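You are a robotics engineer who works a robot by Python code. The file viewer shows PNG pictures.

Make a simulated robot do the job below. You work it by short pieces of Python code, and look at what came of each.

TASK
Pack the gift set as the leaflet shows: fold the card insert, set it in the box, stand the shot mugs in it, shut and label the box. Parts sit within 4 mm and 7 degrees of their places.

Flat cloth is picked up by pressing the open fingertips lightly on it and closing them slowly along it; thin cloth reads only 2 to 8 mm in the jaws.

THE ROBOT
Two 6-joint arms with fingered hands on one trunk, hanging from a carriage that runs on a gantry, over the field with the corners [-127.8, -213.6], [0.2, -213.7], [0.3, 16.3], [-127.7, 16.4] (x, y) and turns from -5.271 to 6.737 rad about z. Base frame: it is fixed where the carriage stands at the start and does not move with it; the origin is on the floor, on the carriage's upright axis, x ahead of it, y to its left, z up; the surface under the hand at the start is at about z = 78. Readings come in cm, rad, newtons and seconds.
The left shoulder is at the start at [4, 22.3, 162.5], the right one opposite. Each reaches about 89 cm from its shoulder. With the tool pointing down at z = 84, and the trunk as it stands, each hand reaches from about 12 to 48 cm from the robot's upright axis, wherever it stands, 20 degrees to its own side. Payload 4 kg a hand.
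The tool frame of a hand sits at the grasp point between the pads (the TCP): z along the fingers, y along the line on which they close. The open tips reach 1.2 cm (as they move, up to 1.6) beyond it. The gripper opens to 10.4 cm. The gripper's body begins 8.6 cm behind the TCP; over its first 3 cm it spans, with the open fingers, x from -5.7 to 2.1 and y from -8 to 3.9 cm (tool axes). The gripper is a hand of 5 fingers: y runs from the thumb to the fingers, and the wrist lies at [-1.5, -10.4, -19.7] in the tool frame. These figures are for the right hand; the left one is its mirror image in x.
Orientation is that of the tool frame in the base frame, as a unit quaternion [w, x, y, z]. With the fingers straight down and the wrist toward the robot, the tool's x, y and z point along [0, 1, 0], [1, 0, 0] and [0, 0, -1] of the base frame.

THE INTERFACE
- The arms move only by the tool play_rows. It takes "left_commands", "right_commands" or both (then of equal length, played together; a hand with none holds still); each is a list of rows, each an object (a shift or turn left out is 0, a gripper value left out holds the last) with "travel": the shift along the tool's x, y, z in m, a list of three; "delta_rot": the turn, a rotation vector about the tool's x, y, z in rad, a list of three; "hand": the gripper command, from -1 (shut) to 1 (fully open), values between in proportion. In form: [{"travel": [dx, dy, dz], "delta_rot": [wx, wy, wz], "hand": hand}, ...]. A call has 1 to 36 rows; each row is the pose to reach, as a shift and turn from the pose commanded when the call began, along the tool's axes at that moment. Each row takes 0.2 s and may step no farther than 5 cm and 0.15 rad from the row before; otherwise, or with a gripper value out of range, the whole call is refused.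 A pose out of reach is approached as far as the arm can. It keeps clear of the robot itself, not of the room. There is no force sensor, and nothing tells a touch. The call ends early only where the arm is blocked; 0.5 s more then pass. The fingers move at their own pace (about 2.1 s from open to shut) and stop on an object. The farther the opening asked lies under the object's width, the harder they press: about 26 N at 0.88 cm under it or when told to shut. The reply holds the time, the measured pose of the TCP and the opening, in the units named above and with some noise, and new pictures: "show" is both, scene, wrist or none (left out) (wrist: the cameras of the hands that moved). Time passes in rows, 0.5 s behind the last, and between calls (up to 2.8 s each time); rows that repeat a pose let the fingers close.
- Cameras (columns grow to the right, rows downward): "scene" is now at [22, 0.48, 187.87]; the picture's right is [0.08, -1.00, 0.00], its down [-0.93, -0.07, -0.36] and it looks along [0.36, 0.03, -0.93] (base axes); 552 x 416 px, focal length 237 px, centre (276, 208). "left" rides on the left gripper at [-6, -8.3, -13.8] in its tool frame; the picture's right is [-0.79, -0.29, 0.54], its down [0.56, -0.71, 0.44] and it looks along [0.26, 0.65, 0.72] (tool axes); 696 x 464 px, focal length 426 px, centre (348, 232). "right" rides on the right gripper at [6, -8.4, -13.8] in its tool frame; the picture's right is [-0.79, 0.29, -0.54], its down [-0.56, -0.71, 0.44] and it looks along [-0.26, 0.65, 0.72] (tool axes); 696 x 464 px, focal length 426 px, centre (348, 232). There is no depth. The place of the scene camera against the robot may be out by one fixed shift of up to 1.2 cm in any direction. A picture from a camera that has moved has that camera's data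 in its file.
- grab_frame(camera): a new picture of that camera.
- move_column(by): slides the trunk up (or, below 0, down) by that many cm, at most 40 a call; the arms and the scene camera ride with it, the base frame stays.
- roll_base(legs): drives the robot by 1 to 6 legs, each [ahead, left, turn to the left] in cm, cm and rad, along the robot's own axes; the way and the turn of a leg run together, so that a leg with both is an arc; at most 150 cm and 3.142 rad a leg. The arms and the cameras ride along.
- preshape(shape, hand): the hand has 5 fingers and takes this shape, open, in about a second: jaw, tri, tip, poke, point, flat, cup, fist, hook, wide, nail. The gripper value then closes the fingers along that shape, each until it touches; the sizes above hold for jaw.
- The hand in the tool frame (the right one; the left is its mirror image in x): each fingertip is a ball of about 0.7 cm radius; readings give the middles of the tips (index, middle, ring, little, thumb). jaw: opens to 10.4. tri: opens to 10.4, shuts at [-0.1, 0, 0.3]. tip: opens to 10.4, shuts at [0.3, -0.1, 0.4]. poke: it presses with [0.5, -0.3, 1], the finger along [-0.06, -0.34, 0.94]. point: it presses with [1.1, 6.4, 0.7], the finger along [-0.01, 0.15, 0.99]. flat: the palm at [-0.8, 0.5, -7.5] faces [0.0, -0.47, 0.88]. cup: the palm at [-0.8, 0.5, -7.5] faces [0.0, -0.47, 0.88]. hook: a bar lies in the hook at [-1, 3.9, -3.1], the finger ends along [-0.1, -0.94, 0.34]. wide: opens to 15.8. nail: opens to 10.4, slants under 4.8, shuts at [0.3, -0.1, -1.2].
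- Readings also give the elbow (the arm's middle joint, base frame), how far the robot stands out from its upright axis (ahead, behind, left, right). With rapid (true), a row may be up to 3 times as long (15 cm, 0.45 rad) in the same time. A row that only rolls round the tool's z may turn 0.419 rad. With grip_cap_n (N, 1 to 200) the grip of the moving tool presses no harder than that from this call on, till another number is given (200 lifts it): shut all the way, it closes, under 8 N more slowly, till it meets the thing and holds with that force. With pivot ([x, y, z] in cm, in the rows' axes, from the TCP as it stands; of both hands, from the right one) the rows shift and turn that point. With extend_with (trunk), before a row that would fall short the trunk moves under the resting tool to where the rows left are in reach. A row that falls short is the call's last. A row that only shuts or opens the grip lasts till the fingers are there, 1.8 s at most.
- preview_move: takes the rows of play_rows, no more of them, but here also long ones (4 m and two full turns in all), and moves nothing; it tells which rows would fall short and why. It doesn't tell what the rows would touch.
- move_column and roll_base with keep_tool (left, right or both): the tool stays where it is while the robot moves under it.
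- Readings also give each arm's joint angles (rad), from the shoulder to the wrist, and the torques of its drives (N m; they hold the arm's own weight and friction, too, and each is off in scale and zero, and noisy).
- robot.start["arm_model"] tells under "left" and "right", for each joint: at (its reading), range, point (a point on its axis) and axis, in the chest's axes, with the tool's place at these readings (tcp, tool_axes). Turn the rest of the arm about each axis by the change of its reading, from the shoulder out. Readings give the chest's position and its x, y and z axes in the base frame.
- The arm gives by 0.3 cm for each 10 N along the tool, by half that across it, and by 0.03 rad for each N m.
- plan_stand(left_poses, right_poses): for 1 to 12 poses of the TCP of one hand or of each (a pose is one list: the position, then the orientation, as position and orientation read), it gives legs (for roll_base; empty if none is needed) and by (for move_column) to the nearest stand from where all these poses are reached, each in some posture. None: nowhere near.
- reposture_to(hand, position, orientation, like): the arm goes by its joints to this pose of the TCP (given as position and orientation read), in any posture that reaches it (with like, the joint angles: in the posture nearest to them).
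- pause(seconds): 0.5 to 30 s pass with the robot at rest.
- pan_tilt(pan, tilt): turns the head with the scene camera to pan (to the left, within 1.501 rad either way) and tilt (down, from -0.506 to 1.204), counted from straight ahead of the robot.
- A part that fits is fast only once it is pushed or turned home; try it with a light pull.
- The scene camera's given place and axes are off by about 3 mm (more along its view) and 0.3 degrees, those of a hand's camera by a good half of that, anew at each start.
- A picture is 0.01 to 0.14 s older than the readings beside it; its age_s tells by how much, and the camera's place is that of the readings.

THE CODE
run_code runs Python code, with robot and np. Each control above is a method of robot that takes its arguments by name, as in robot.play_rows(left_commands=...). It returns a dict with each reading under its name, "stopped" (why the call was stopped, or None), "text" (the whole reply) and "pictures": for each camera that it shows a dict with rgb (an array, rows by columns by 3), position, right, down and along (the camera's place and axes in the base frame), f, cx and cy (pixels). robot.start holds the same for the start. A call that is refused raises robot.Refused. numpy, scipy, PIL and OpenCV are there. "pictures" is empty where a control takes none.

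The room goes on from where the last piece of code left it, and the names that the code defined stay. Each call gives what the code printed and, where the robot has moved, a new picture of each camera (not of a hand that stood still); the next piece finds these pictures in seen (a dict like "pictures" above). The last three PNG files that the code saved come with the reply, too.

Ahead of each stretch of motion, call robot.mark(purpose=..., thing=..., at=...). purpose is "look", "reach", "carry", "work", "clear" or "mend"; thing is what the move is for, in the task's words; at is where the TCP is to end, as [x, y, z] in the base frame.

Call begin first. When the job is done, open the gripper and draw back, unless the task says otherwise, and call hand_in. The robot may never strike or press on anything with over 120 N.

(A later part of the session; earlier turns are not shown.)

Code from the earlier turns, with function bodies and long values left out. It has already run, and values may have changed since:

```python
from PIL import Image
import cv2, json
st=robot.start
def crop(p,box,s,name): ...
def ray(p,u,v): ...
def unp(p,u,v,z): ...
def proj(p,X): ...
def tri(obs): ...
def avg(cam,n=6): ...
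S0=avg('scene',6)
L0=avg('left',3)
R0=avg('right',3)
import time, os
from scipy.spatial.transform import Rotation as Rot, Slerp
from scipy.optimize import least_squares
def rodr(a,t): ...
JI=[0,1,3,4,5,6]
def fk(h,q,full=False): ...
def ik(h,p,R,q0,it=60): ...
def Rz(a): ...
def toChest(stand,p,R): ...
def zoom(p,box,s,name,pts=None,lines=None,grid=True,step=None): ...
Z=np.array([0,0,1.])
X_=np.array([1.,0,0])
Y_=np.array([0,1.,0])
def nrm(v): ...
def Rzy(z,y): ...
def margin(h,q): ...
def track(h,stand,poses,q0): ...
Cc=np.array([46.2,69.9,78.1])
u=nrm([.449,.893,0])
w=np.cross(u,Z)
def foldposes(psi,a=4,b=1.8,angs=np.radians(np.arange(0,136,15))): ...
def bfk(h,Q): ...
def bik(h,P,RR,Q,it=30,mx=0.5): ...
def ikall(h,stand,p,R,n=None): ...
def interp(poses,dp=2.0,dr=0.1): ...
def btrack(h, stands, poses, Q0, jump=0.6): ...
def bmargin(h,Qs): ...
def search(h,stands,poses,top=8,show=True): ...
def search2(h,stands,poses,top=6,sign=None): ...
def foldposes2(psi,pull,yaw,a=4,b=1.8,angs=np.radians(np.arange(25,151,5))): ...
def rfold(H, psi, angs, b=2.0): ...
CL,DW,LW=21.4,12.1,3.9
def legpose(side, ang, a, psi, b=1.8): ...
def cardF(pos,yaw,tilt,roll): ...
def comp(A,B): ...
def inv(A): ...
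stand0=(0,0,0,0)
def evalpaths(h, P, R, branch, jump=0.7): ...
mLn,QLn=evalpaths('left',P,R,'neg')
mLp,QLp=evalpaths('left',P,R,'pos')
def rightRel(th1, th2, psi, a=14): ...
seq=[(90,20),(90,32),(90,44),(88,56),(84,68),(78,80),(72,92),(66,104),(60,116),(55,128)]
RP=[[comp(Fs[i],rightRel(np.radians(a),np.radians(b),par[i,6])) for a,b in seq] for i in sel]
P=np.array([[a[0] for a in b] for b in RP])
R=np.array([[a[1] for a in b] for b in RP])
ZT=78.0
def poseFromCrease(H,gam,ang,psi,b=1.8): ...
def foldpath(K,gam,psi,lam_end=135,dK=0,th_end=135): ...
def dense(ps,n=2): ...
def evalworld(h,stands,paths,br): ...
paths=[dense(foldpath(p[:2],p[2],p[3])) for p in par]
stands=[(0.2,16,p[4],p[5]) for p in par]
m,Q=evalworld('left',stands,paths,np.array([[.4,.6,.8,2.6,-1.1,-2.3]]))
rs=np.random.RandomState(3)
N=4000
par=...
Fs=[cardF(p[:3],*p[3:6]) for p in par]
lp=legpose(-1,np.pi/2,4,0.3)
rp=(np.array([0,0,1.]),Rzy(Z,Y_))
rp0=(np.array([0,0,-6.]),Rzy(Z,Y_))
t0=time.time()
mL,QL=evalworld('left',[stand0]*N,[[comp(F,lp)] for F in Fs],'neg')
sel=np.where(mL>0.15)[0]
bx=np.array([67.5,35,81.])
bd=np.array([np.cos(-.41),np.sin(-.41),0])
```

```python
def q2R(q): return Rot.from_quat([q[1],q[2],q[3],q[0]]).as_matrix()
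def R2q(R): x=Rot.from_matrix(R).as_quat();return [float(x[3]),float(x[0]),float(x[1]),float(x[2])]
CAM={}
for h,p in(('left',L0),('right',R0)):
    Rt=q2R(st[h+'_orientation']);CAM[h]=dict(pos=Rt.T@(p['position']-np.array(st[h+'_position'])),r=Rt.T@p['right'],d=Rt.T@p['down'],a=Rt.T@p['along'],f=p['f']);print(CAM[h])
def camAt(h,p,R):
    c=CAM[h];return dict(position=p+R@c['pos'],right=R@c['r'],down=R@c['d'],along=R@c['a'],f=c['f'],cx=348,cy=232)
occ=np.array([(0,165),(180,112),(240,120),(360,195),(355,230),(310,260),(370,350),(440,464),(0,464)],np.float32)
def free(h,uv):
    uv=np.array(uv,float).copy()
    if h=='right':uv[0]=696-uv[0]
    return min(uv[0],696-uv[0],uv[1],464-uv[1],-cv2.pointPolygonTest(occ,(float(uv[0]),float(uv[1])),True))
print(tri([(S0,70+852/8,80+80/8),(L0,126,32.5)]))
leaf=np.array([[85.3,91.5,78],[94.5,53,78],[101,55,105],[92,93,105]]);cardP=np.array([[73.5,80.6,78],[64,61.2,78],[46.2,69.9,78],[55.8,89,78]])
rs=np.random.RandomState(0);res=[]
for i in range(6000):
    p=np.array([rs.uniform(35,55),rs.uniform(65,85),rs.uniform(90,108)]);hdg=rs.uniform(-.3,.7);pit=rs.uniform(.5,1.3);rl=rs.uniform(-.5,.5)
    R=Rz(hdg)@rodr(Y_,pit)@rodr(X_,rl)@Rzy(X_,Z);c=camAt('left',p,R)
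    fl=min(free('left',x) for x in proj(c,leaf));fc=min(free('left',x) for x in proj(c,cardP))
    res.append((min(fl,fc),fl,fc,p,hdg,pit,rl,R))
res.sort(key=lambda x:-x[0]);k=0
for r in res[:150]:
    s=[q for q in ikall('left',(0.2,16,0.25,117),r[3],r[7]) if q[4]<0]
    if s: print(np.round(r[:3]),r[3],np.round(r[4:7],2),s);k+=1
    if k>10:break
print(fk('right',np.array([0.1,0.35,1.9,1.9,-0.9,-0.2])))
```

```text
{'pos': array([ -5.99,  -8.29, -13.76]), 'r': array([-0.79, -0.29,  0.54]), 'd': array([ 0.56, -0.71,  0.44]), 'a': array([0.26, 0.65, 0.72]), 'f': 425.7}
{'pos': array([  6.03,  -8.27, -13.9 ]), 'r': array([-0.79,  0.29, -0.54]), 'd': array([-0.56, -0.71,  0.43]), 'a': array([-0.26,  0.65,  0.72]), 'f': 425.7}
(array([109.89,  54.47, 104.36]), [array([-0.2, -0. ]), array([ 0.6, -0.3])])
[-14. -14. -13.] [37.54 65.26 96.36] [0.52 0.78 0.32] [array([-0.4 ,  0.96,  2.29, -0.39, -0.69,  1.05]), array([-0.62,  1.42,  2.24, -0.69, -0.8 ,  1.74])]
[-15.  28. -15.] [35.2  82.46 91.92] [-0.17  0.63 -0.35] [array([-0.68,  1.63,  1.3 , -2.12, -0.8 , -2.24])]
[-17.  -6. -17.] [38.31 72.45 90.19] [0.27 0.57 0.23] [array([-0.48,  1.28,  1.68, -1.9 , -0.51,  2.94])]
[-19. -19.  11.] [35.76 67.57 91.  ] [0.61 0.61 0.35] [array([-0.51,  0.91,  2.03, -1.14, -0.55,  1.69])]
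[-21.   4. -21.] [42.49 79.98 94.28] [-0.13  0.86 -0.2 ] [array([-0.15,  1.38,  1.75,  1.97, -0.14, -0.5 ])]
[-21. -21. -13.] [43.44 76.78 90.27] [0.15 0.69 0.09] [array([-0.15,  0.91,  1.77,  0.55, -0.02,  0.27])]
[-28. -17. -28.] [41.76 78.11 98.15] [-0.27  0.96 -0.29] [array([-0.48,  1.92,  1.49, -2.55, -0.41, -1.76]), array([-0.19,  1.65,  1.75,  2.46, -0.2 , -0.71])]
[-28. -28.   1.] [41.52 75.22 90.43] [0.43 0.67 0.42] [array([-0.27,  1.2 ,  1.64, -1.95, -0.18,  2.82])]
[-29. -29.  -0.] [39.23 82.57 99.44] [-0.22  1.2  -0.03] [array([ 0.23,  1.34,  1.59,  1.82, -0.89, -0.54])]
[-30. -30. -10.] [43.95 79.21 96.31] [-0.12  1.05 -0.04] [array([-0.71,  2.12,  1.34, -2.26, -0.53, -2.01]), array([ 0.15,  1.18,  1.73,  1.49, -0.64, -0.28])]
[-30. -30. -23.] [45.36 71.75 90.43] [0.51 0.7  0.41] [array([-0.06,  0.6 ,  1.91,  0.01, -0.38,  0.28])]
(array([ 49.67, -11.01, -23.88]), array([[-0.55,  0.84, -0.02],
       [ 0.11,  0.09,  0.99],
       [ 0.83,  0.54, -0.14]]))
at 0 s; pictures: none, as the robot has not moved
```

```python
leaf=np.array([[85.3,91.5,78],[94.5,53,78],[110,55,104.4],[100.5,94,104.4]])
SA=(0.2,16,0.25,117.)
rs=np.random.RandomState(0);N=30000
Q=np.column_stack([rs.uniform(-.2,.8,N),rs.uniform(.4,1.2,N),rs.uniform(.9,1.9,N),rs.uniform(1.0,2.6,N),rs.uniform(-1.3,-.4,N),rs.uniform(-2.3,-.3,N)])
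p,R,_,_=bfk('left',Q);p=p@Rz(SA[2]).T+[SA[0],SA[1],SA[3]];R=Rz(SA[2])@R
sel=np.where((p[:,2]>86)&(p[:,2]<105)&(p[:,0]>36)&(p[:,0]<54)&(p[:,1]>65)&(p[:,1]<86))[0];res=[]
for i in sel:
    c=camAt('left',p[i],R[i]);fl=min(free('left',x) for x in proj(c,leaf));fc=[free('left',x) for x in proj(c,cardP)]
    res.append((min(fl,10)+0.2*np.minimum(fc,10).sum(),fl,fc,i))
res.sort(key=lambda x:-x[0])
for r in res[:10]:i=r[3];print(np.round(r[1]),np.round(r[2]),p[i],Q[i],R[i][:,2],R[i][:,1])
```

```text
16.0 [ 88.  38.  17. -19.] [40.26 85.73 86.02] [ 0.3   1.01  0.96  2.41 -0.9  -0.95] [ 0.68 -0.44 -0.59] [0.73 0.35 0.59]
6.0 [ 74.  49. -22.  -7.] [42.38 84.39 98.67] [ 0.34  1.19  1.39  1.95 -0.85 -0.55] [ 0.53 -0.28 -0.8 ] [0.84 0.07 0.53]
32.0 [ 86.  -3. -19. -59.] [43.78 82.58 86.8 ] [ 0.16  1.01  1.25  2.44 -0.56 -1.  ] [ 0.74 -0.3  -0.6 ] [0.67 0.34 0.66]
21.0 [ 82.  -9. -39. -51.] [43.6  82.94 87.79] [ 0.17  1.02  1.22  2.53 -0.61 -1.16] [ 0.76 -0.27 -0.59] [0.65 0.26 0.71]
-8.0 [ 34. 118.  -1. -44.] [39.69 81.49 88.31] [ 0.07  1.14  1.3   2.38 -0.68 -0.33] [ 0.61 -0.62 -0.49] [0.78 0.56 0.27]
-14.0 [ 39. 125.  41. -26.] [41.71 84.93 93.13] [ 0.5   1.04  1.2   1.79 -1.15 -0.8 ] [ 0.41 -0.23 -0.88] [ 0.88 -0.16  0.45]
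6.0 [  55.   48. -105.  -19.] [43.28 83.32 94.84] [ 0.23  1.15  1.36  2.15 -0.67 -0.53] [ 0.63 -0.39 -0.67] [0.78 0.29 0.56]
-21.0 [138. 106.  36.  -4.] [47.12 77.6  91.05] [ 0.13  1.02  1.64  1.89 -0.63 -2.21] [ 0.88  0.34 -0.33] [ 0.38 -0.92  0.05]
-13.0 [ 57.  28. -18. -17.] [43.73 81.7  88.48] [ 0.18  1.02  1.22  2.53 -0.68 -1.27] [ 0.76 -0.26 -0.6 ] [0.64 0.13 0.75]
-1.0 [ 53.  47. -54. -51.] [41.09 85.49 89.96] [ 0.32  1.03  0.97  2.5  -0.93 -0.99] [ 0.72 -0.46 -0.52] [0.68 0.33 0.65]
at 0 s; pictures: none, as the robot has not moved
```

```python
cmd={};last=st
def meas(h,r=None):
    r=r or last;return np.array(r[h+'_position'],float),q2R(r[h+'_orientation'])
def joints(h): return np.array(last[h+'_joint angles'])[JI]
def standNow():
    c=last['chest position'];ax=last['chest axes'][0];return (c[0],c[1],float(np.arctan2(ax[1],ax[0])),c[2])
def q7(q): return [float(q[0]),float(q[1]),0.0]+[float(x) for x in q[2:]]
def toWorld(stand,p,R): Q=Rz(stand[2]);return Q@p+[stand[0],stand[1],stand[3]],Q@R
def upd(r,sync=()):
    global last
    last=r
    for h in sync:cmd[h]=meas(h)
    if r.get('stopped'):print('STOPPED',r['stopped'])
    return r
def rep(hs=('left','right')):
    print('t',last['time'],'stand',np.round(standNow(),2))
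    for h in hs:
        p,R=meas(h);print(h,p,'z',R[:,2],'y',R[:,1],'gap',last[h+'_finger_gap'],'q',joints(h),'err',p-cmd[h][0],np.round(Rot.from_matrix(R@cmd[h][1].T).as_rotvec(),3).tolist())
def repost(h,p,R,q):
    return upd(robot.reposture_to(hand=h,position=[float(x) for x in p],orientation=R2q(R),like=q7(q)),(h,))
for h in('left','right'):cmd[h]=meas(h)
qL=np.array([0.3,1.05,1.2,2.2,-0.85,-0.85]);qR=np.array([0.05,0.45,2.25,1.9,-0.9,-0.2])
print(toWorld(SA,*fk('left',qL)),toWorld(SA,*fk('right',qR)))
c=camAt('left',*toWorld(SA,*fk('left',qL)));print([free('left',x) for x in proj(c,leaf)],[free('left',x) for x in proj(c,cardP)])
print(toWorld(standNow(),*fk('left',qL))[0],toWorld(standNow(),*fk('right',qR))[0])
```

```text
(array([42.77, 82.99, 90.39]), array([[ 0.14,  0.78,  0.61],
       [ 0.91,  0.14, -0.38],
       [-0.39,  0.61, -0.7 ]])) (array([ 42.41,  18.28, 101.27]), array([[-0.76,  0.56, -0.33],
       [-0.09,  0.41,  0.91],
       [ 0.64,  0.72, -0.27]]))
[-12.466289347999954, np.float64(146.4143588864074), np.float64(63.05360364844), 17.26652052070443] [49.59972468091547, np.float64(80.47770074283255), np.float64(14.250777008294051), -49.870880126953125]
[ 57.92  54.4  135.84] [ 41.56  -8.21 146.72]
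at 0 s; pictures: none, as the robot has not moved
```

```python
qL=np.array([0.3,1.03,1.08,2.32,-0.88,-0.92])
pl,Rl=toWorld(SA,*fk('left',qL));c=camAt('left',pl,Rl);print(pl,[round(float(free('left',x))) for x in proj(c,leaf)],[round(float(free('left',x))) for x in proj(c,cardP)])
robot.mark(purpose='reach',thing='card insert',at=[42.4,18.3,101.3])
repost('right',*toWorld(standNow(),*fk('right',qR)),qR)
robot.mark(purpose='reach',thing='card insert',at=[float(x) for x in pl])
repost('left',*toWorld(standNow(),*fk('left',qL)),qL)
rep()
upd(robot.roll_base(legs=[[-0.15,16,0],[0,0,0.254]]),('left','right'))
upd(robot.move_column(by=-40),('left','right'))
rep();print(last['robot x, y, heading'])
```

```text
[41.69 84.21 88.49] [5, 128, 73, 44] [64, 66, 24, -58]
Traceback (most recent call last):
  File "code25", line 5, in <module>
    repost('right',*toWorld(standNow(),*fk('right',qR)),qR)
    ~~~~~~^^^^^^^^^^^^^^^^^^^^^^^^^^^^^^^^^^^^^^^^^^^^^^^^^
  File "code24", line 21, in repost
    return upd(robot.reposture_to(hand=h,position=[float(x) for x in p],orientation=R2q(R),like=q7(q)),(h,))
               ~~~~~~~~~~~~~~~~~~^^^^^^^^^^^^^^^^^^^^^^^^^^^^^^^^^^^^^^^^^^^^^^^^^^^^^^^^^^^^^^^^^^^^^
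Refused: it found no way there; nothing moved
at 0 s; pictures: scene
```

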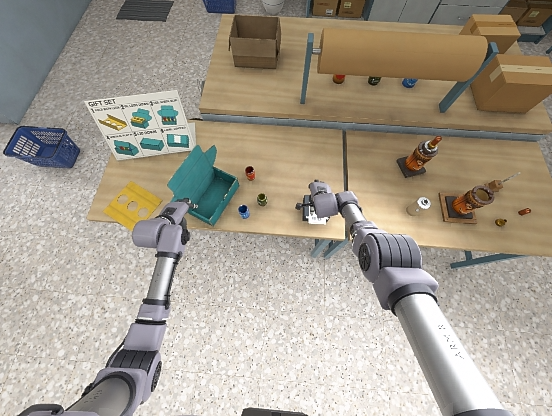

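```python
def jdev(h,q0,q1):
    Q=np.linspace(q0,q1,21);p=bfk(h,Q)[0];d=nrm(p[-1]-p[0]);v=p-p[0];s=np.clip(v@d,0,np.linalg.norm(p[-1]-p[0]));dev=np.linalg.norm(v-np.outer(s,d),axis=1)
    return round(dev.max(),1),round(min(p[0,2],p[-1,2])-p[:,2].min(),1),p[-1]
print(jdev('right',joints('right'),qR),jdev('left',joints('left'),qL))
for q in([0.1,0.35,1.9,1.9,-0.9,-0.2],[0.3,0.45,1.9,2.1,-0.9,-0.6],[0.4,0.45,1.7,2.2,-0.9,-0.8],[0.3,0.5,2.0,2.2,-0.7,-0.8]):
    print(q,jdev('right',joints('right'),np.array(q)),toWorld(SA,*fk('right',np.array(q)))[0])
```

```text
(np.float64(24.7), np.float64(0.0), array([ 41.46,  -8.23, -15.73])) (np.float64(4.0), np.float64(0.4), array([ 57.08,  55.82, -28.51]))
[0.1, 0.35, 1.9, 1.9, -0.9, -0.2] (np.float64(18.9), np.float64(0.0), array([ 49.67, -11.01, -23.88])) [51.05 17.62 93.12]
[0.3, 0.45, 1.9, 2.1, -0.9, -0.6] (np.float64(22.9), np.float64(0.0), array([ 52.3 , -12.66, -13.39])) [ 54.    16.67 103.61]
[0.4, 0.45, 1.7, 2.2, -0.9, -0.8] (np.float64(20.9), np.float64(0.0), array([ 57.6 , -15.72, -13.19])) [ 59.9   15.01 103.81]
[0.3, 0.5, 2.0, 2.2, -0.7, -0.8] (np.float64(24.6), np.float64(0.0), array([ 52.58, -13.45,  -7.79])) [ 54.47  15.97 109.21]
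at 0 s; pictures: none, as the robot has not moved
```

```python
rs=np.random.RandomState(0);best=[]
for i in range(1500):
    q=np.array([rs.uniform(-.1,.6),rs.uniform(.1,.6),rs.uniform(1.6,2.3),rs.uniform(1.3,2.2),rs.uniform(-1.4,-.6),rs.uniform(-.8,0)])
    d=jdev('right',joints('right'),q);p=toWorld(SA,*fk('right',q))[0]
    if d[0]<18 and p[2]>97 and p[0]<56 and p[1]<24:best.append((np.abs(q-[.25,.15,1.9,2,-1.1,-.2]).sum(),d[0],q,p))
best.sort(key=lambda x:x[0])
for b in best[:5]:print(b)
```

```text
(np.float64(0.7830632118060232), np.float64(16.5), array([ 0.04,  0.17,  1.94,  2.  , -0.78, -0.02]), array([49.36, 20.96, 97.48]))
(np.float64(0.7859363464576881), np.float64(17.8), array([ 0.05,  0.16,  2.  ,  1.93, -0.86, -0.04]), array([47.09, 22.08, 98.66]))
(np.float64(0.9404917418354686), np.float64(16.0), array([-0.02,  0.15,  2.01,  1.97, -0.72, -0.05]), array([48.27, 20.92, 97.77]))
(np.float64(1.0913668604329012), np.float64(15.2), array([-0.03,  0.13,  2.03,  2.02, -0.6 , -0.35]), array([49.82, 20.73, 98.44]))
(np.float64(1.2238246548908565), np.float64(17.9), array([ 0.06,  0.31,  2.03,  1.79, -0.62, -0.26]), array([53.99, 17.3 , 97.22]))
at 0 s; pictures: none, as the robot has not moved
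```

```python
qR=np.array([0.05,0.2,2.0,1.95,-0.8,-0.05]);print(jdev('right',joints('right'),qR))
robot.mark(purpose='reach',thing='card insert',at=[float(x) for x in toWorld(SA,*fk('right',qR))[0]])
repost('right',*toWorld(standNow(),*fk('right',qR)),qR)
robot.mark(purpose='reach',thing='card insert',at=[float(x) for x in pl])
repost('left',*toWorld(standNow(),*fk('left',qL)),qL)
rep()
upd(robot.roll_base(legs=[[-0.15,16,0],[0,0,0.254]]),('left','right'))
upd(robot.move_column(by=-40),('left','right'))
rep();print(last['robot x, y, heading'])
```

```text
(np.float64(17.8), np.float64(0.0), array([ 48.05,  -7.22, -18.22]))
Traceback (most recent call last):
  File "code28", line 4, in <module>
    repost('right',*toWorld(standNow(),*fk('right',qR)),qR)
    ~~~~~~^^^^^^^^^^^^^^^^^^^^^^^^^^^^^^^^^^^^^^^^^^^^^^^^^
  File "code24", line 21, in repost
    return upd(robot.reposture_to(hand=h,position=[float(x) for x in p],orientation=R2q(R),like=q7(q)),(h,))
               ~~~~~~~~~~~~~~~~~~^^^^^^^^^^^^^^^^^^^^^^^^^^^^^^^^^^^^^^^^^^^^^^^^^^^^^^^^^^^^^^^^^^^^^
Refused: it found no way there; nothing moved
at 0 s; pictures: scene
```

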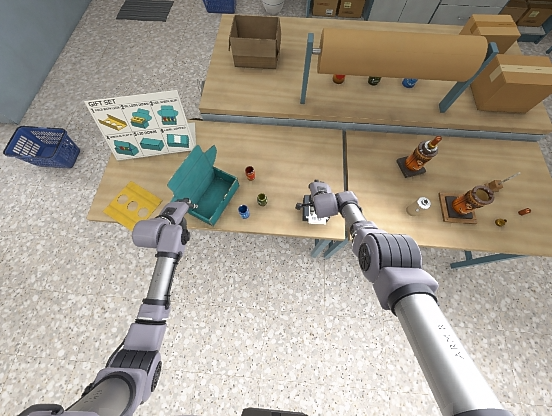

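```python
def mkrow(h,p,R,g=None,base=None):
    p0,R0=base or cmd[h]
    r=dict(travel=[float(x) for x in R0.T@(np.array(p)-p0)/100],delta_rot=[float(x) for x in Rot.from_matrix(R0.T@R).as_rotvec()])
    if g is not None:r['hand']=float(np.clip(g,-1,1))
    return r
def preview(h,poses):
    r=robot.preview_move(**{h+'_commands':[mkrow(h,p,R) for p,R in poses]});print(r['text'] if isinstance(r,dict) and 'text' in r else r);return r
T=toWorld(standNow(),*fk('right',qR))
r=preview('right',[T])
print([np.round(q,2) for q in ikall('right',standNow(),*T)])
r=preview('right',[toWorld(standNow(),*fk('right',q)) for q in np.linspace(joints('right'),qR,20)[1:]])
r=preview('right',[(cmd['right'][0]+[-10,-5,20],cmd['right'][1])])
```

```text
right hand would fall short: row 1 (row 1: joint 3, 4 at its end (1 is at the shoulder); short by 48.7 cm and 1.78 rad; another posture of the arm reaches the last pose; with extend_with the robot looks for a place from which the rows are in reach)
right fingertips at the last pose, as now bent (base frame): [[52.7, -7.3, 148.0], [53.8, -6.9, 146.3], [54.8, -7.0, 144.4], [55.6, -8.3, 141.8], [42.9, -6.7, 141.6]]
[array([ 0.08,  0.03,  1.61, -1.11,  0.99,  2.7 ]), array([ 0.05,  0.2 ,  2.  ,  1.95, -0.8 , -0.05])]
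every row is in reach
right fingertips at the last pose, as now bent (base frame): [[52.7, -7.3, 148.0], [53.8, -6.9, 146.3], [54.8, -7.0, 144.4], [55.6, -8.3, 141.8], [42.9, -6.7, 141.6]]
right hand would fall short: row 1 (row 1: joint 3, 4 at its end (1 is at the shoulder); short by 22.9 cm and 0.0 rad; no clear posture reaches the last pose from here; it does with the tool turned by [-0.262, 0.0, 0.0] rad about the base axes; with extend_with the robot looks for a place from which the rows are in reach)
right fingertips at the last pose, as now bent (base frame): [[57.1, -14.9, 117.4], [57.2, -17.0, 117.3], [57.2, -19.1, 117.7], [56.8, -21.5, 119.5], [45.4, -16.0, 117.5]]
at 0 s; pictures: scene
```

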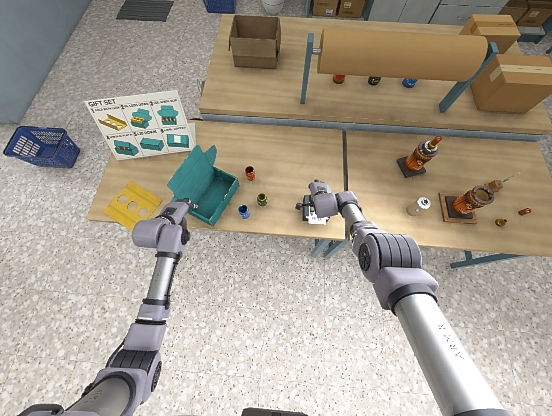

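```python
grip={'left':1.0,'right':1.0}
def g4(gap): return 2*gap/10.4-1
def timed(poses,v=4.0,wr=0.125,n=None,ease=True):
    # resample a polyline of poses; v cm and wr rad per row at most
    P=np.array([p[0] for p in poses],float);Rr=Rot.from_matrix(np.array([p[1] for p in poses]))
    d=np.maximum(np.linalg.norm(np.diff(P,axis=0),axis=1)/v,(Rr[1:]*Rr[:-1].inv()).magnitude()/wr)+1e-6
    s=np.r_[0,np.cumsum(d)];L=s[-1]
    if n is None:n=int(np.ceil(L+(1.6 if ease else 0)))
    n=max(n,1);k=np.arange(n)+0.5
    vel=np.minimum(1,np.minimum(k+0.3,n-k+0.3)/2.2) if ease else np.ones(n)
    t=np.minimum(np.cumsum(vel)/vel.sum()*L,L);sl=Slerp(s,Rr)
    return [(np.array([np.interp(x,s,P[:,j]) for j in range(3)]),sl(x).as_matrix()) for x in t]
def spline(poses,m=8):
    from scipy.interpolate import PchipInterpolator
    from scipy.spatial.transform import RotationSpline
    P=np.array([p[0] for p in poses],float);Rr=Rot.from_matrix(np.array([p[1] for p in poses]))
    s=np.r_[0,np.cumsum(np.maximum(np.linalg.norm(np.diff(P,axis=0),axis=1),25*(Rr[1:]*Rr[:-1].inv()).magnitude())+1e-3)]
    t=np.linspace(0,s[-1],m*len(poses));pp=PchipInterpolator(s,P)(t);rr=(RotationSpline(s,Rr) if len(poses)>2 else Slerp(s,Rr))(t).as_matrix()
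    return list(zip(pp,rr))
def play(left=None,right=None,gl=None,gr=None,**kw):
    pa={h:list(x) for h,x in(('left',left),('right',right)) if x is not None};n=max(len(x) for x in pa.values());G={}
    for h,g in(('left',gl),('right',gr)):
        if h in pa:
            pa[h]+= [pa[h][-1]]*(n-len(pa[h]))
            G[h]=[None]*n if g is None else [g]*n if np.isscalar(g) else list(g)+[g[-1]]*(n-len(g))
    for a in range(0,n,36):
        args={h+'_commands':[mkrow(h,*pa[h][i],G[h][i]) for i in range(a,min(n,a+36))] for h in pa}
        r=upd(robot.play_rows(**args,**kw));bad=bool(r.get('stopped'))
        for h in pa:
            cmd[h]=pa[h][min(n,a+36)-1]
            if np.linalg.norm(meas(h)[0]-cmd[h][0])>1.0: print('OFF',h,meas(h)[0]-cmd[h][0]);bad=True
        if bad:
            print(r['text'][:700])
            for h in pa:cmd[h]=meas(h)
            return False
    return True
def jpath(h,q1,n=30,mid=()):
    qs=[joints(h),*mid,q1];Q=np.vstack([np.linspace(a,b,n)[1:] for a,b in zip(qs[:-1],qs[1:])])
    return [cmd[h]]+[toWorld(standNow(),*fk(h,np.array(q))) for q in Q]
pr=timed(jpath('right',qR));plp=timed(jpath('left',qL),n=len(pr));print(len(pr))
r=robot.preview_move(left_commands=[mkrow('left',*x) for x in plp],right_commands=[mkrow('right',*x) for x in pr]);print(r['text'])
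if 'fall short' not in r['text']:
    robot.mark(purpose='reach',thing='card insert',at=[float(x) for x in pl])
    play(left=plp,right=pr);rep()
```

```text
22
every row is in reach
left fingertips at the last pose, as now bent (base frame): [[61.6, 55.0, 137.7], [62.4, 56.7, 136.7], [62.8, 58.7, 136.0], [62.3, 61.7, 135.8], [52.6, 55.6, 130.1]]
right fingertips at the last pose, as now bent (base frame): [[52.7, -7.3, 148.0], [53.8, -6.9, 146.3], [54.8, -7.0, 144.4], [55.6, -8.3, 141.8], [42.9, -6.7, 141.6]]
t 4.9 stand [  0.1    0.02   0.   162.5 ]
left [ 57.09  56.03 133.91] z [ 0.52 -0.56 -0.64] y [0.79 0.04 0.61] gap 10.38 q [ 0.31  1.03  1.07  2.31 -0.89 -0.92] err [-0.09  0.19 -0.03] [0.005, 0.003, 0.001]
right [ 47.97  -7.   144.22] z [-0.04  0.99  0.16] y [ 0.88 -0.04  0.46] gap 10.36 q [ 0.05  0.19  2.    1.94 -0.81 -0.04] err [-0.18  0.2  -0.01] [-0.004, 0.003, 0.0]
at 5 s; pictures: scene, right, left
```

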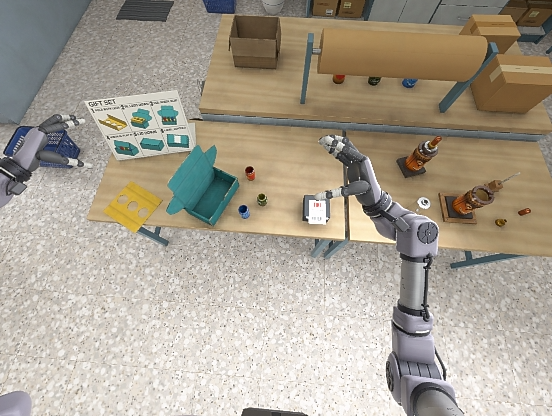

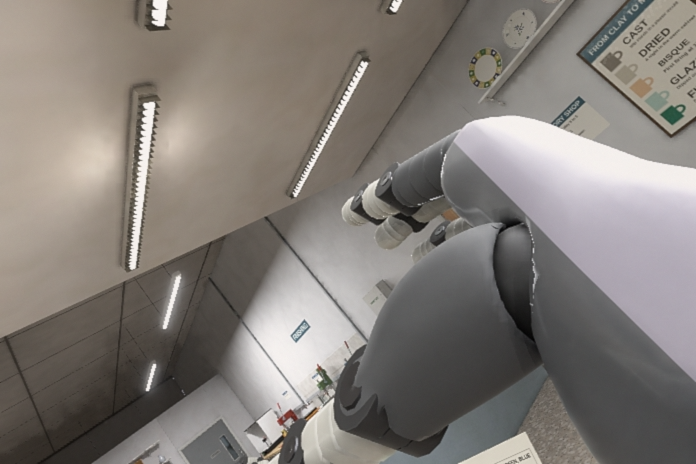

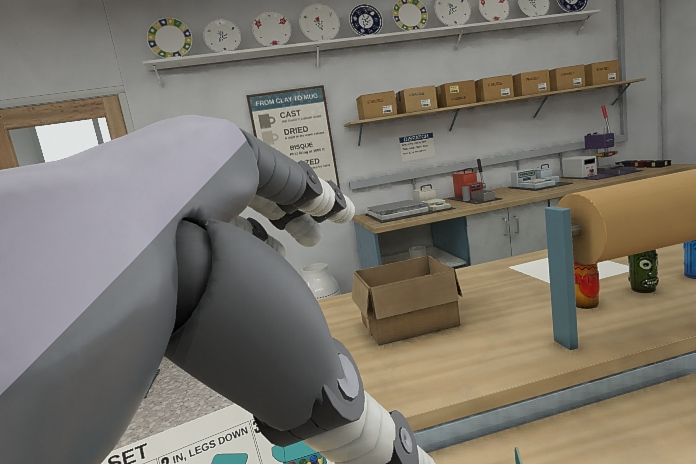

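```python
S1=avg('scene',4)
robot.mark(purpose='reach',thing='card insert',at=[float(x) for x in pl])
upd(robot.roll_base(legs=[[-0.15,16,0],[0,0,0.254]]),('left','right'))
upd(robot.move_column(by=-40),('left','right'))
upd(robot.move_column(by=-5.5),('left','right'))
upd(robot.pan_tilt(pan=0.45,tilt=0.95))
rep();print(last['robot x, y, heading'])
S2=avg('scene',4);L2=avg('left',4)
zoom(L2,(300,0,696,464),3,'a.png',grid=False)
```

```text
t 15.2 stand [ -0.16  16.26   0.26 117.03]
left [40.93 84.87 88.4 ] z [ 0.65 -0.41 -0.64] y [0.76 0.24 0.61] gap 10.38 q [ 0.31  1.03  1.07  2.31 -0.89 -0.92] err [ 0.07 -0.08  0.02] [0.0, 0.0, 0.0]
right [48.12 21.71 98.78] z [-0.29  0.94  0.16] y [0.87 0.18 0.47] gap 10.36 q [ 0.05  0.19  2.    1.94 -0.81 -0.04] err [ 0.02  0.01 -0.05] [0.0, 0.0, 0.0]
[-0.02, 15.96, 0.258]
at 15 s; pictures: scene, right, left, a.png
```

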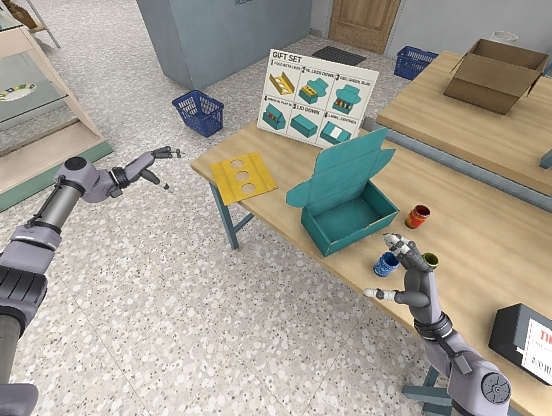

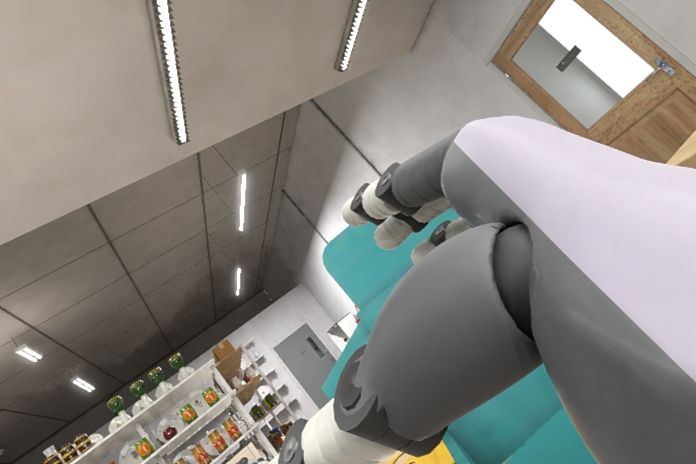

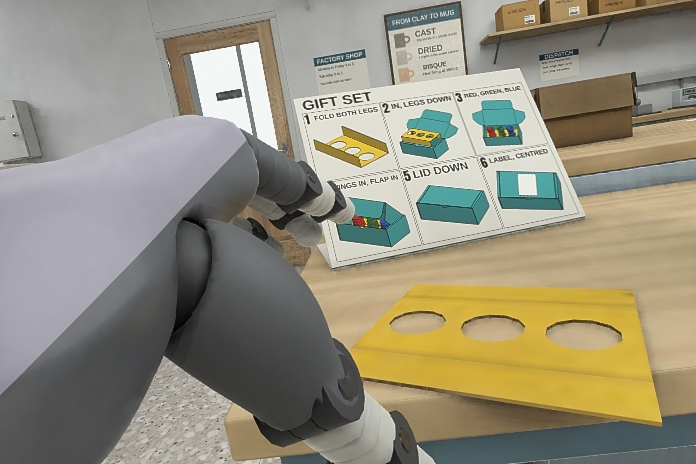

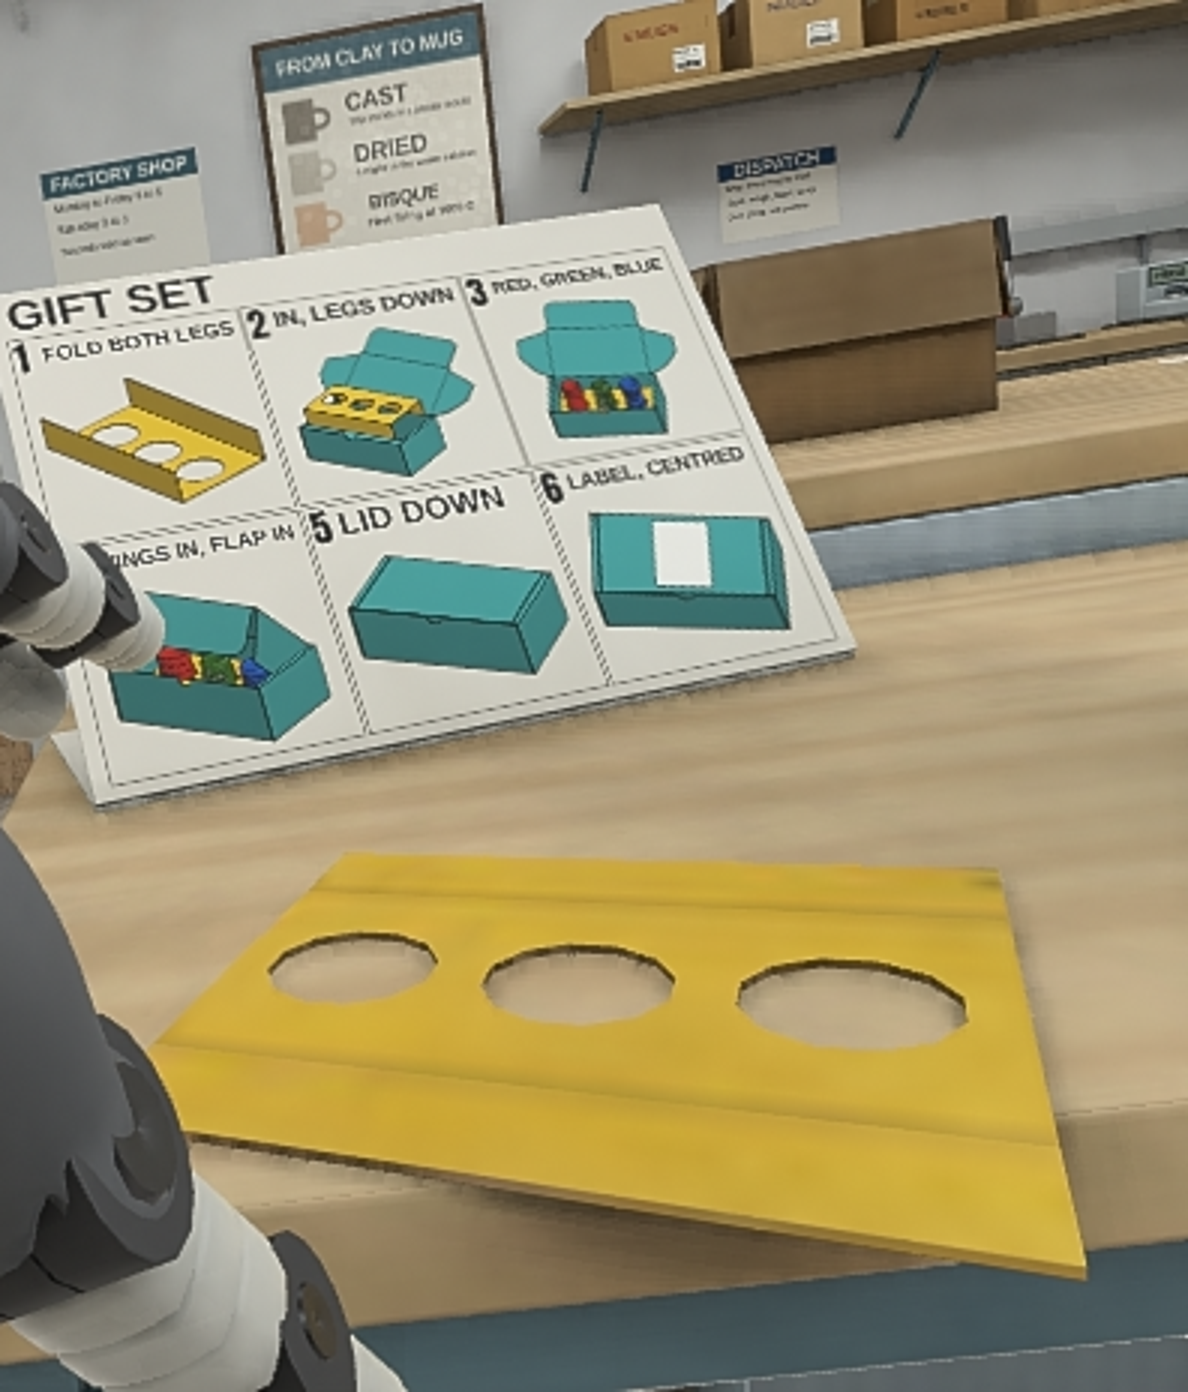

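```python
src=np.float32([[293.5,98.5],[519.5,68.3],[585.5,216.5],[331.5,268]]);dst=np.float32([[0,0],[1500,0],[1500,1050],[0,1050]])
Image.fromarray(cv2.warpPerspective(L2['rgb'],cv2.getPerspectiveTransform(src,dst),(1500,1050),flags=cv2.INTER_CUBIC)).save('a.png')
zoom(L2,(340,270,680,450),4.5,'b.png')
zoom(S2,(185,120,415,270),6.5,'c.png')
```

```text
at 15 s; pictures: a.png, b.png, c.png
```

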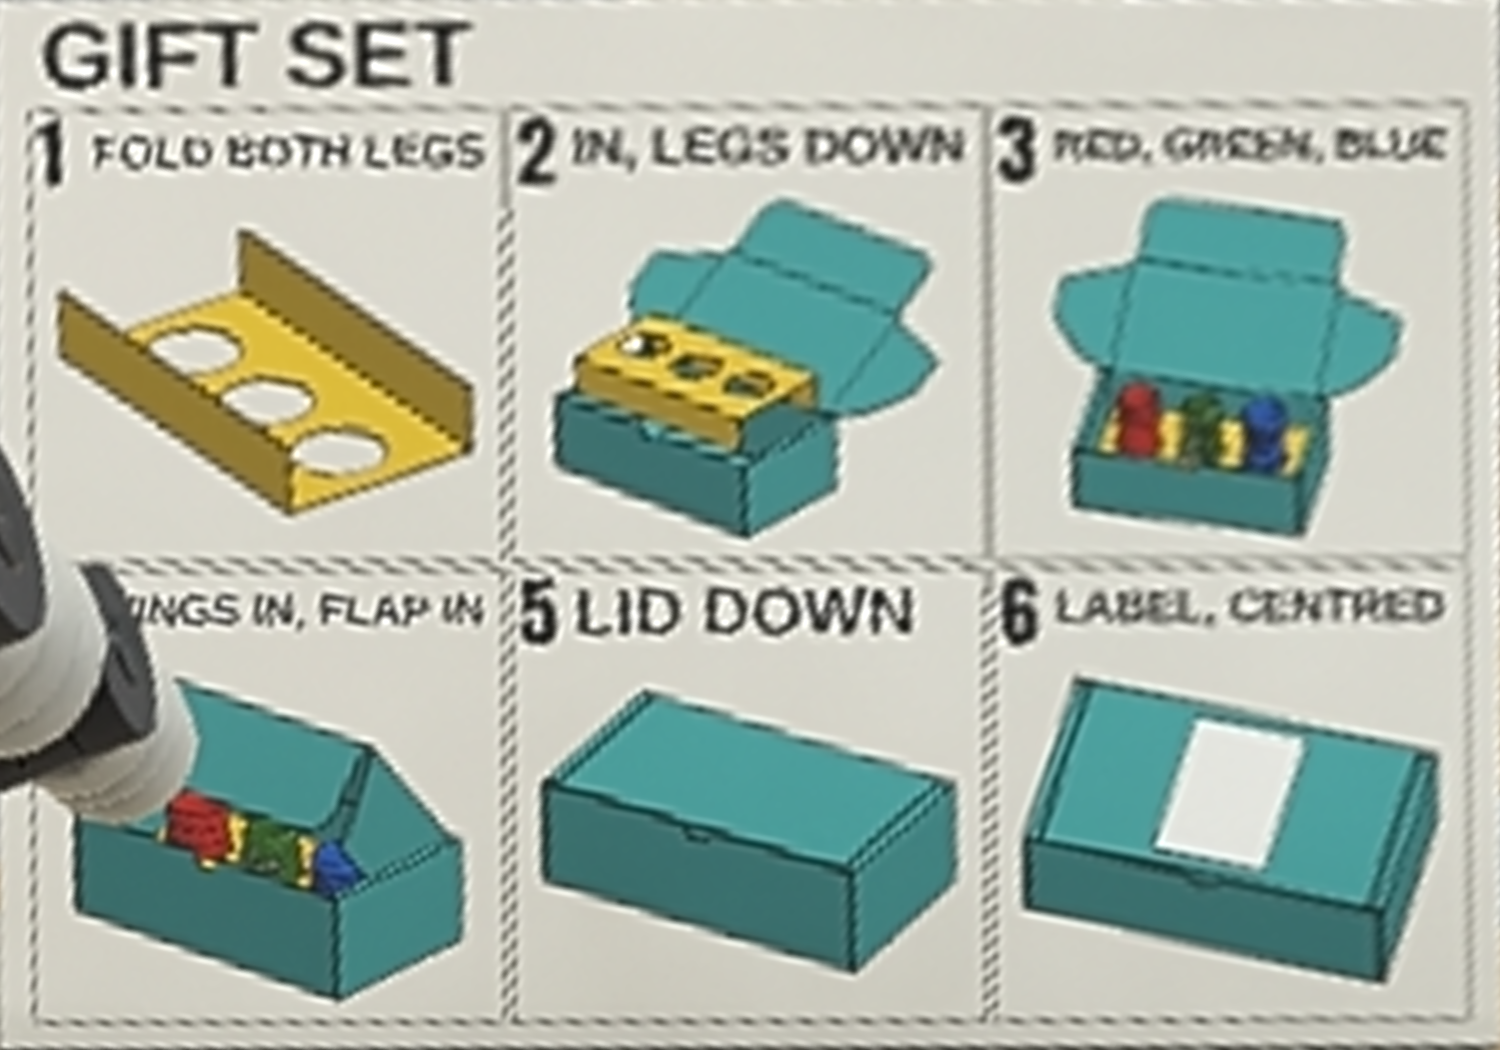

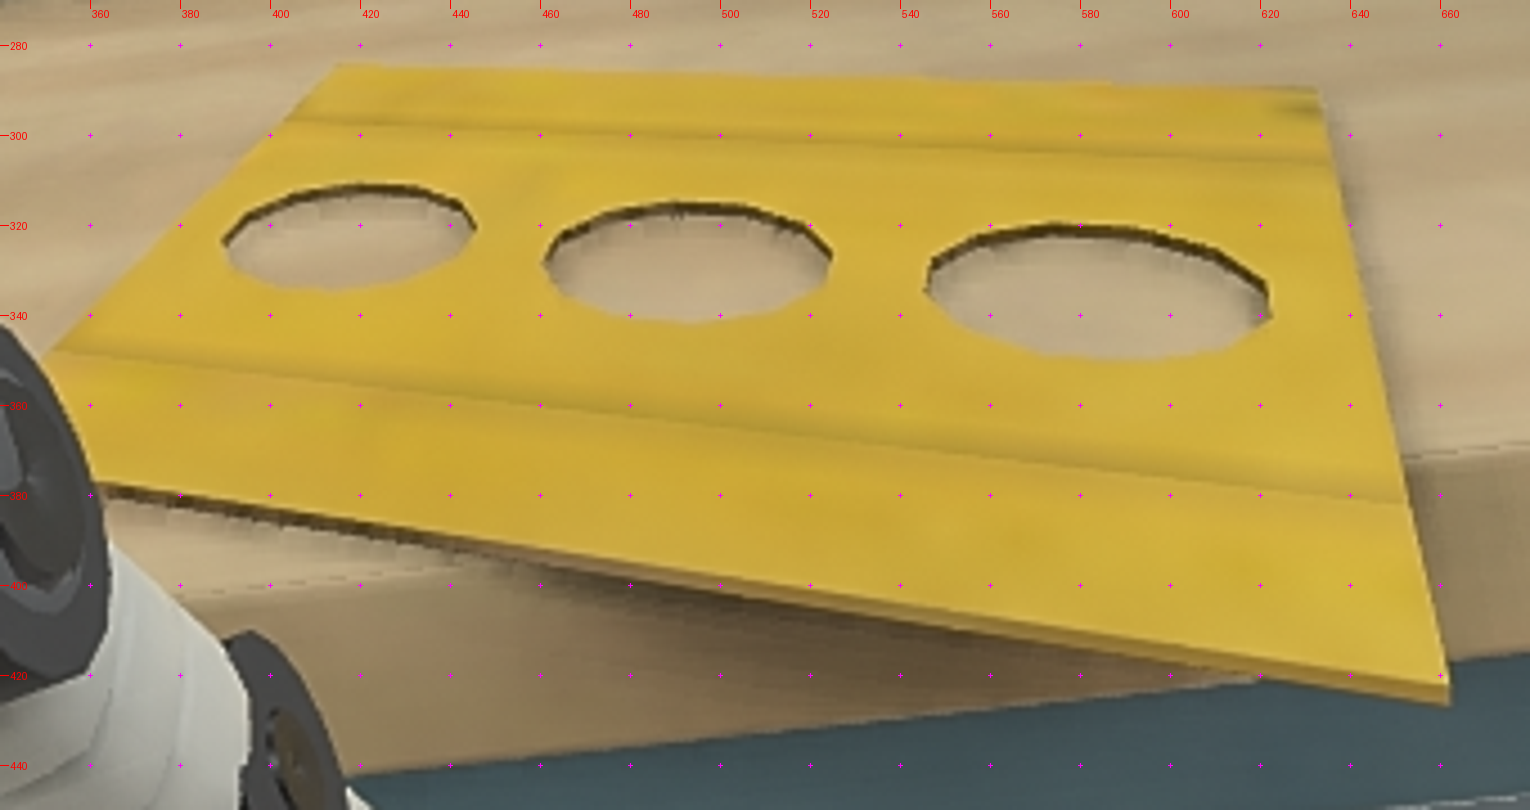

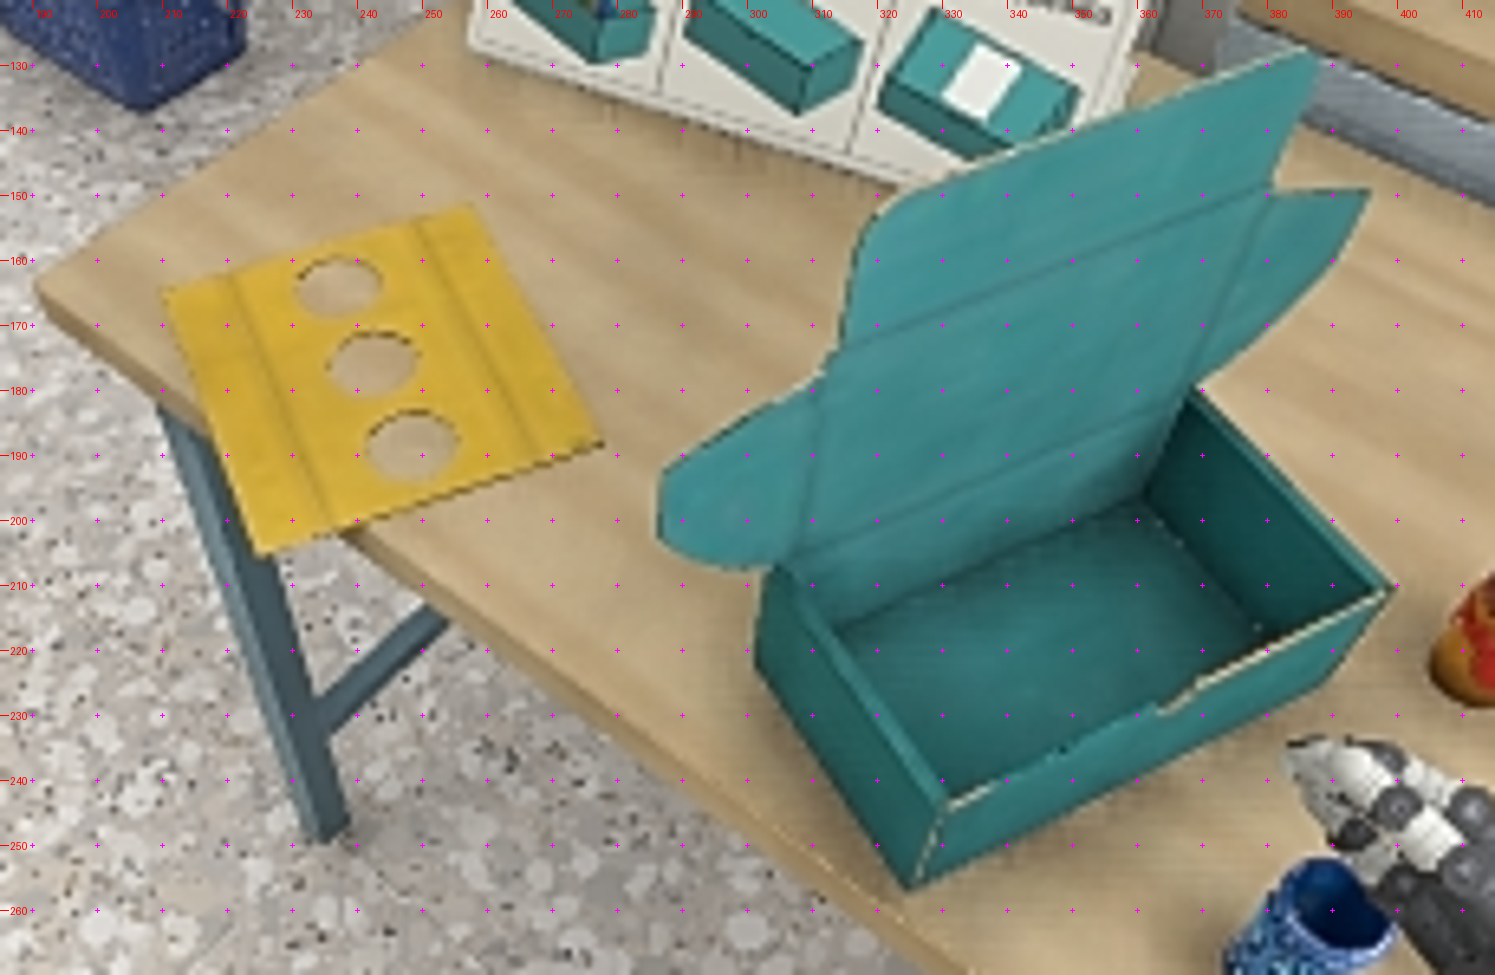

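```python
zoom(S1,(95,135,275,240),8,'a.png')
def corr(p,b):
    # b: shift in camera axes (3) and small turn (3)
    M=np.column_stack([p['right'],p['down'],p['along']]);M2=M@Rot.from_rotvec(b[3:6]).as_matrix()
    q=dict(p);q['position']=p['position']+M@b[:3]+(Rz(p.get('hd',0))@b[6:9] if len(b)>6 else 0);q['right'],q['down'],q['along']=M2.T;return q
S2['hd']=0.258
z2=lambda x,y:(340+x/4.5,270+y/4.5);zs=lambda x,y:(185+x/6.5,120+y/6.5)
def cardpts(c):
    x,y,zc,g,L,D,W,hs=c;f=np.array([np.cos(g),np.sin(g),0]);uu=np.cross(Z,f);o=np.array([x,y,zc])
    pt=lambda a,b:o+a*uu+b*f
    return dict(A=pt(L/2,D/2+W),B=pt(-L/2,D/2+W),C=pt(-L/2,-D/2-W),D=pt(L/2,-D/2-W),c2l=pt(L/2,D/2),c2r=pt(-L/2,D/2),c1l=pt(L/2,-D/2),c1r=pt(-L/2,-D/2),h1=pt(hs,0),h2=pt(0,0),h3=pt(-hs,0))
def boxpts(b,zt):
    x,y,g,L,D,H=b;e=np.array([np.cos(g),np.sin(g),0]);k=np.cross(Z,e);o=np.array([x,y,zt]);pt=lambda a,c,h:o+a*e+c*k+h*Z
    return dict(FLb=pt(-L/2,-D/2,0),FRb=pt(L/2,-D/2,0),BLb=pt(-L/2,D/2,0),FLt=pt(-L/2,-D/2,H),FRt=pt(L/2,-D/2,H),BLt=pt(-L/2,D/2,H),BRt=pt(L/2,D/2,H))
OBS=[(L2,'l',k,z2(*v)) for k,v in dict(A=(336,64),B=(1318,89),C=(1449,686),c2l=(286,118),c2r=(1333,163),c1l=(55,348),c1r=(1408,504)).items()]
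OBS+=[(S2,'s',k,zs(*v)) for k,v in dict(A=(471,205),B=(604,441),C=(257,556),D=(162,290),h1=(338,286),h2=(373,363),h3=(411,444),FLb=(910,892),FLt=(941,812),FRt=(1394,588),FRb=(1322,688),BLb=(754,667)).items()]
OBS+=[(L0,'l',k,v) for k,v in dict(A=(159.3,372.5),c2l=(152,399.5),FLb=(497.3,342.5),FLt=(469.3,317),FRt=(445.5,98.5),FRb=(470,142),BLb=(370,357.5)).items()]
OBS+=[(S0,'s',k,v) for k,v in dict(A=(131,180.6),B=(162.5,200.3),D=(102.8,211.5),h1=(122.7,199.3),h2=(132.5,205.8),h3=(142.7,212.3),FLb=(213.2,226.3),FLt=(209.5,220.8),FRt=(237.3,177.8),FRb=(239.5,185)).items()]
def resid(x):
    pts={**cardpts(x[:8]),**boxpts(x[8:14],x[2]-0.2)};bl=x[14:20];bs=x[20:29];r=[]
    for p,c,k,uv in OBS:r+=list((proj(corr(p,bl if c=='l' else bs),pts[k])-uv)/(0.7 if c=='l' else 0.4))
    return np.r_[r,bl[:3]/0.17,bl[3:]/0.003,bs[:3]/0.3,bs[3:6]/0.005,bs[6:]/0.5]
x0=np.r_[60,75,78.2,-.45,21.4,12.1,3.9,6.75,67,35,-.4,24.5,14.3,7.4,np.zeros(15)]
s=least_squares(resid,x0);x=s.x;sd=np.sqrt(np.diag(np.linalg.inv(s.jac.T@s.jac)))
np.set_printoptions(precision=3)
print('card',x[:8],sd[:8]);print('box',x[8:14],sd[8:14]);print(x[14:20],x[20:]);print(np.round(s.fun[:-15],1))
np.set_printoptions(precision=2)
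BL=x[14:20];BS=x[20:29];card0=x[:8];box0=x[8:14];cp=cardpts(card0);print(cp)
L2c=corr(L2,BL)
for uv in [(222,240),(476,228),(541,260),(832,255),(925,290),(1273,315)]:print(unp(L2c,*z2(*uv),x[2]))
for uv in [(200,598),(440,570),(1420,458),(1520,447)]:print('edge',unp(L2c,*z2(*uv),x[2]-0.2))
print('thick',np.linalg.norm(cp['C']-L2c['position'])*4.3/426)
```

```text
card [59.572 75.23  78.392 -0.464 21.183 11.844  3.963  6.706] [0.166 0.156 0.112 0.003 0.094 0.111 0.06  0.107]
box [66.359 35.102 -0.393 24.71  13.867  8.127] [0.17  0.161 0.003 0.092 0.087 0.096]
[-0.04  -0.066 -0.008 -0.002  0.001 -0.002] [-0.164  0.033  0.059  0.    -0.    -0.001 -0.238  0.212 -0.314]
[ 1.7  0.1 -0.2 -0.4 -0.2 -0.4 -0.5  0.8  0.3  0.  -1.1  0.5  0.2 -0.2 -0.4 -0.1 -0.5  0.3  0.2 -0.9 -0.5  0.5  0.1  0.8  0.1  0.2  0.1  0.6 -0.4  0.8  0.4
  0.4 -0.3  0.8  0.7 -1.8 -0.  -1.2  0.3 -0.4 -0.7  0.2  0.8 -0.2 -0.9  0.3 -0.4  0.1  0.3  0.3  0.5 -0.6  0.1  0.1 -0.4 -0.4 -0.6 -0.6  0.3 -0.2  0.6 -0.3
  0.4 -0.2  0.9  0.1 -0.9  0.7 -0.4 -0.3  0.2  0.7]
{'A': array([73.15, 80.28, 78.39]), 'B': array([63.68, 61.34, 78.39]), 'C': array([45.99, 70.18, 78.39]), 'D': array([55.47, 89.12, 78.39]), 'c2l': array([69.61, 82.06, 78.39]), 'c2r': array([60.13, 63.11, 78.39]), 'c1l': array([59.01, 87.35, 78.39]), 'c1r': array([49.54, 68.4 , 78.39]), 'h1': array([62.57, 81.23, 78.39]), 'h2': array([59.57, 75.23, 78.39]), 'h3': array([56.57, 69.23, 78.39])}
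[63.06 83.89 78.39]
[62.06 78.74 78.39]
[60.23 77.81 78.39]
[58.92 72.75 78.39]
[57.15 71.77 78.39]
[54.89 67.16 78.39]
edge [50.8  84.82 78.19]
edge [50.82 81.27 78.19]
edge [50.85 67.43 78.19]
edge [50.84 66.09 78.19]
thick 0.30032507566232247
at 15 s; pictures: a.png
```

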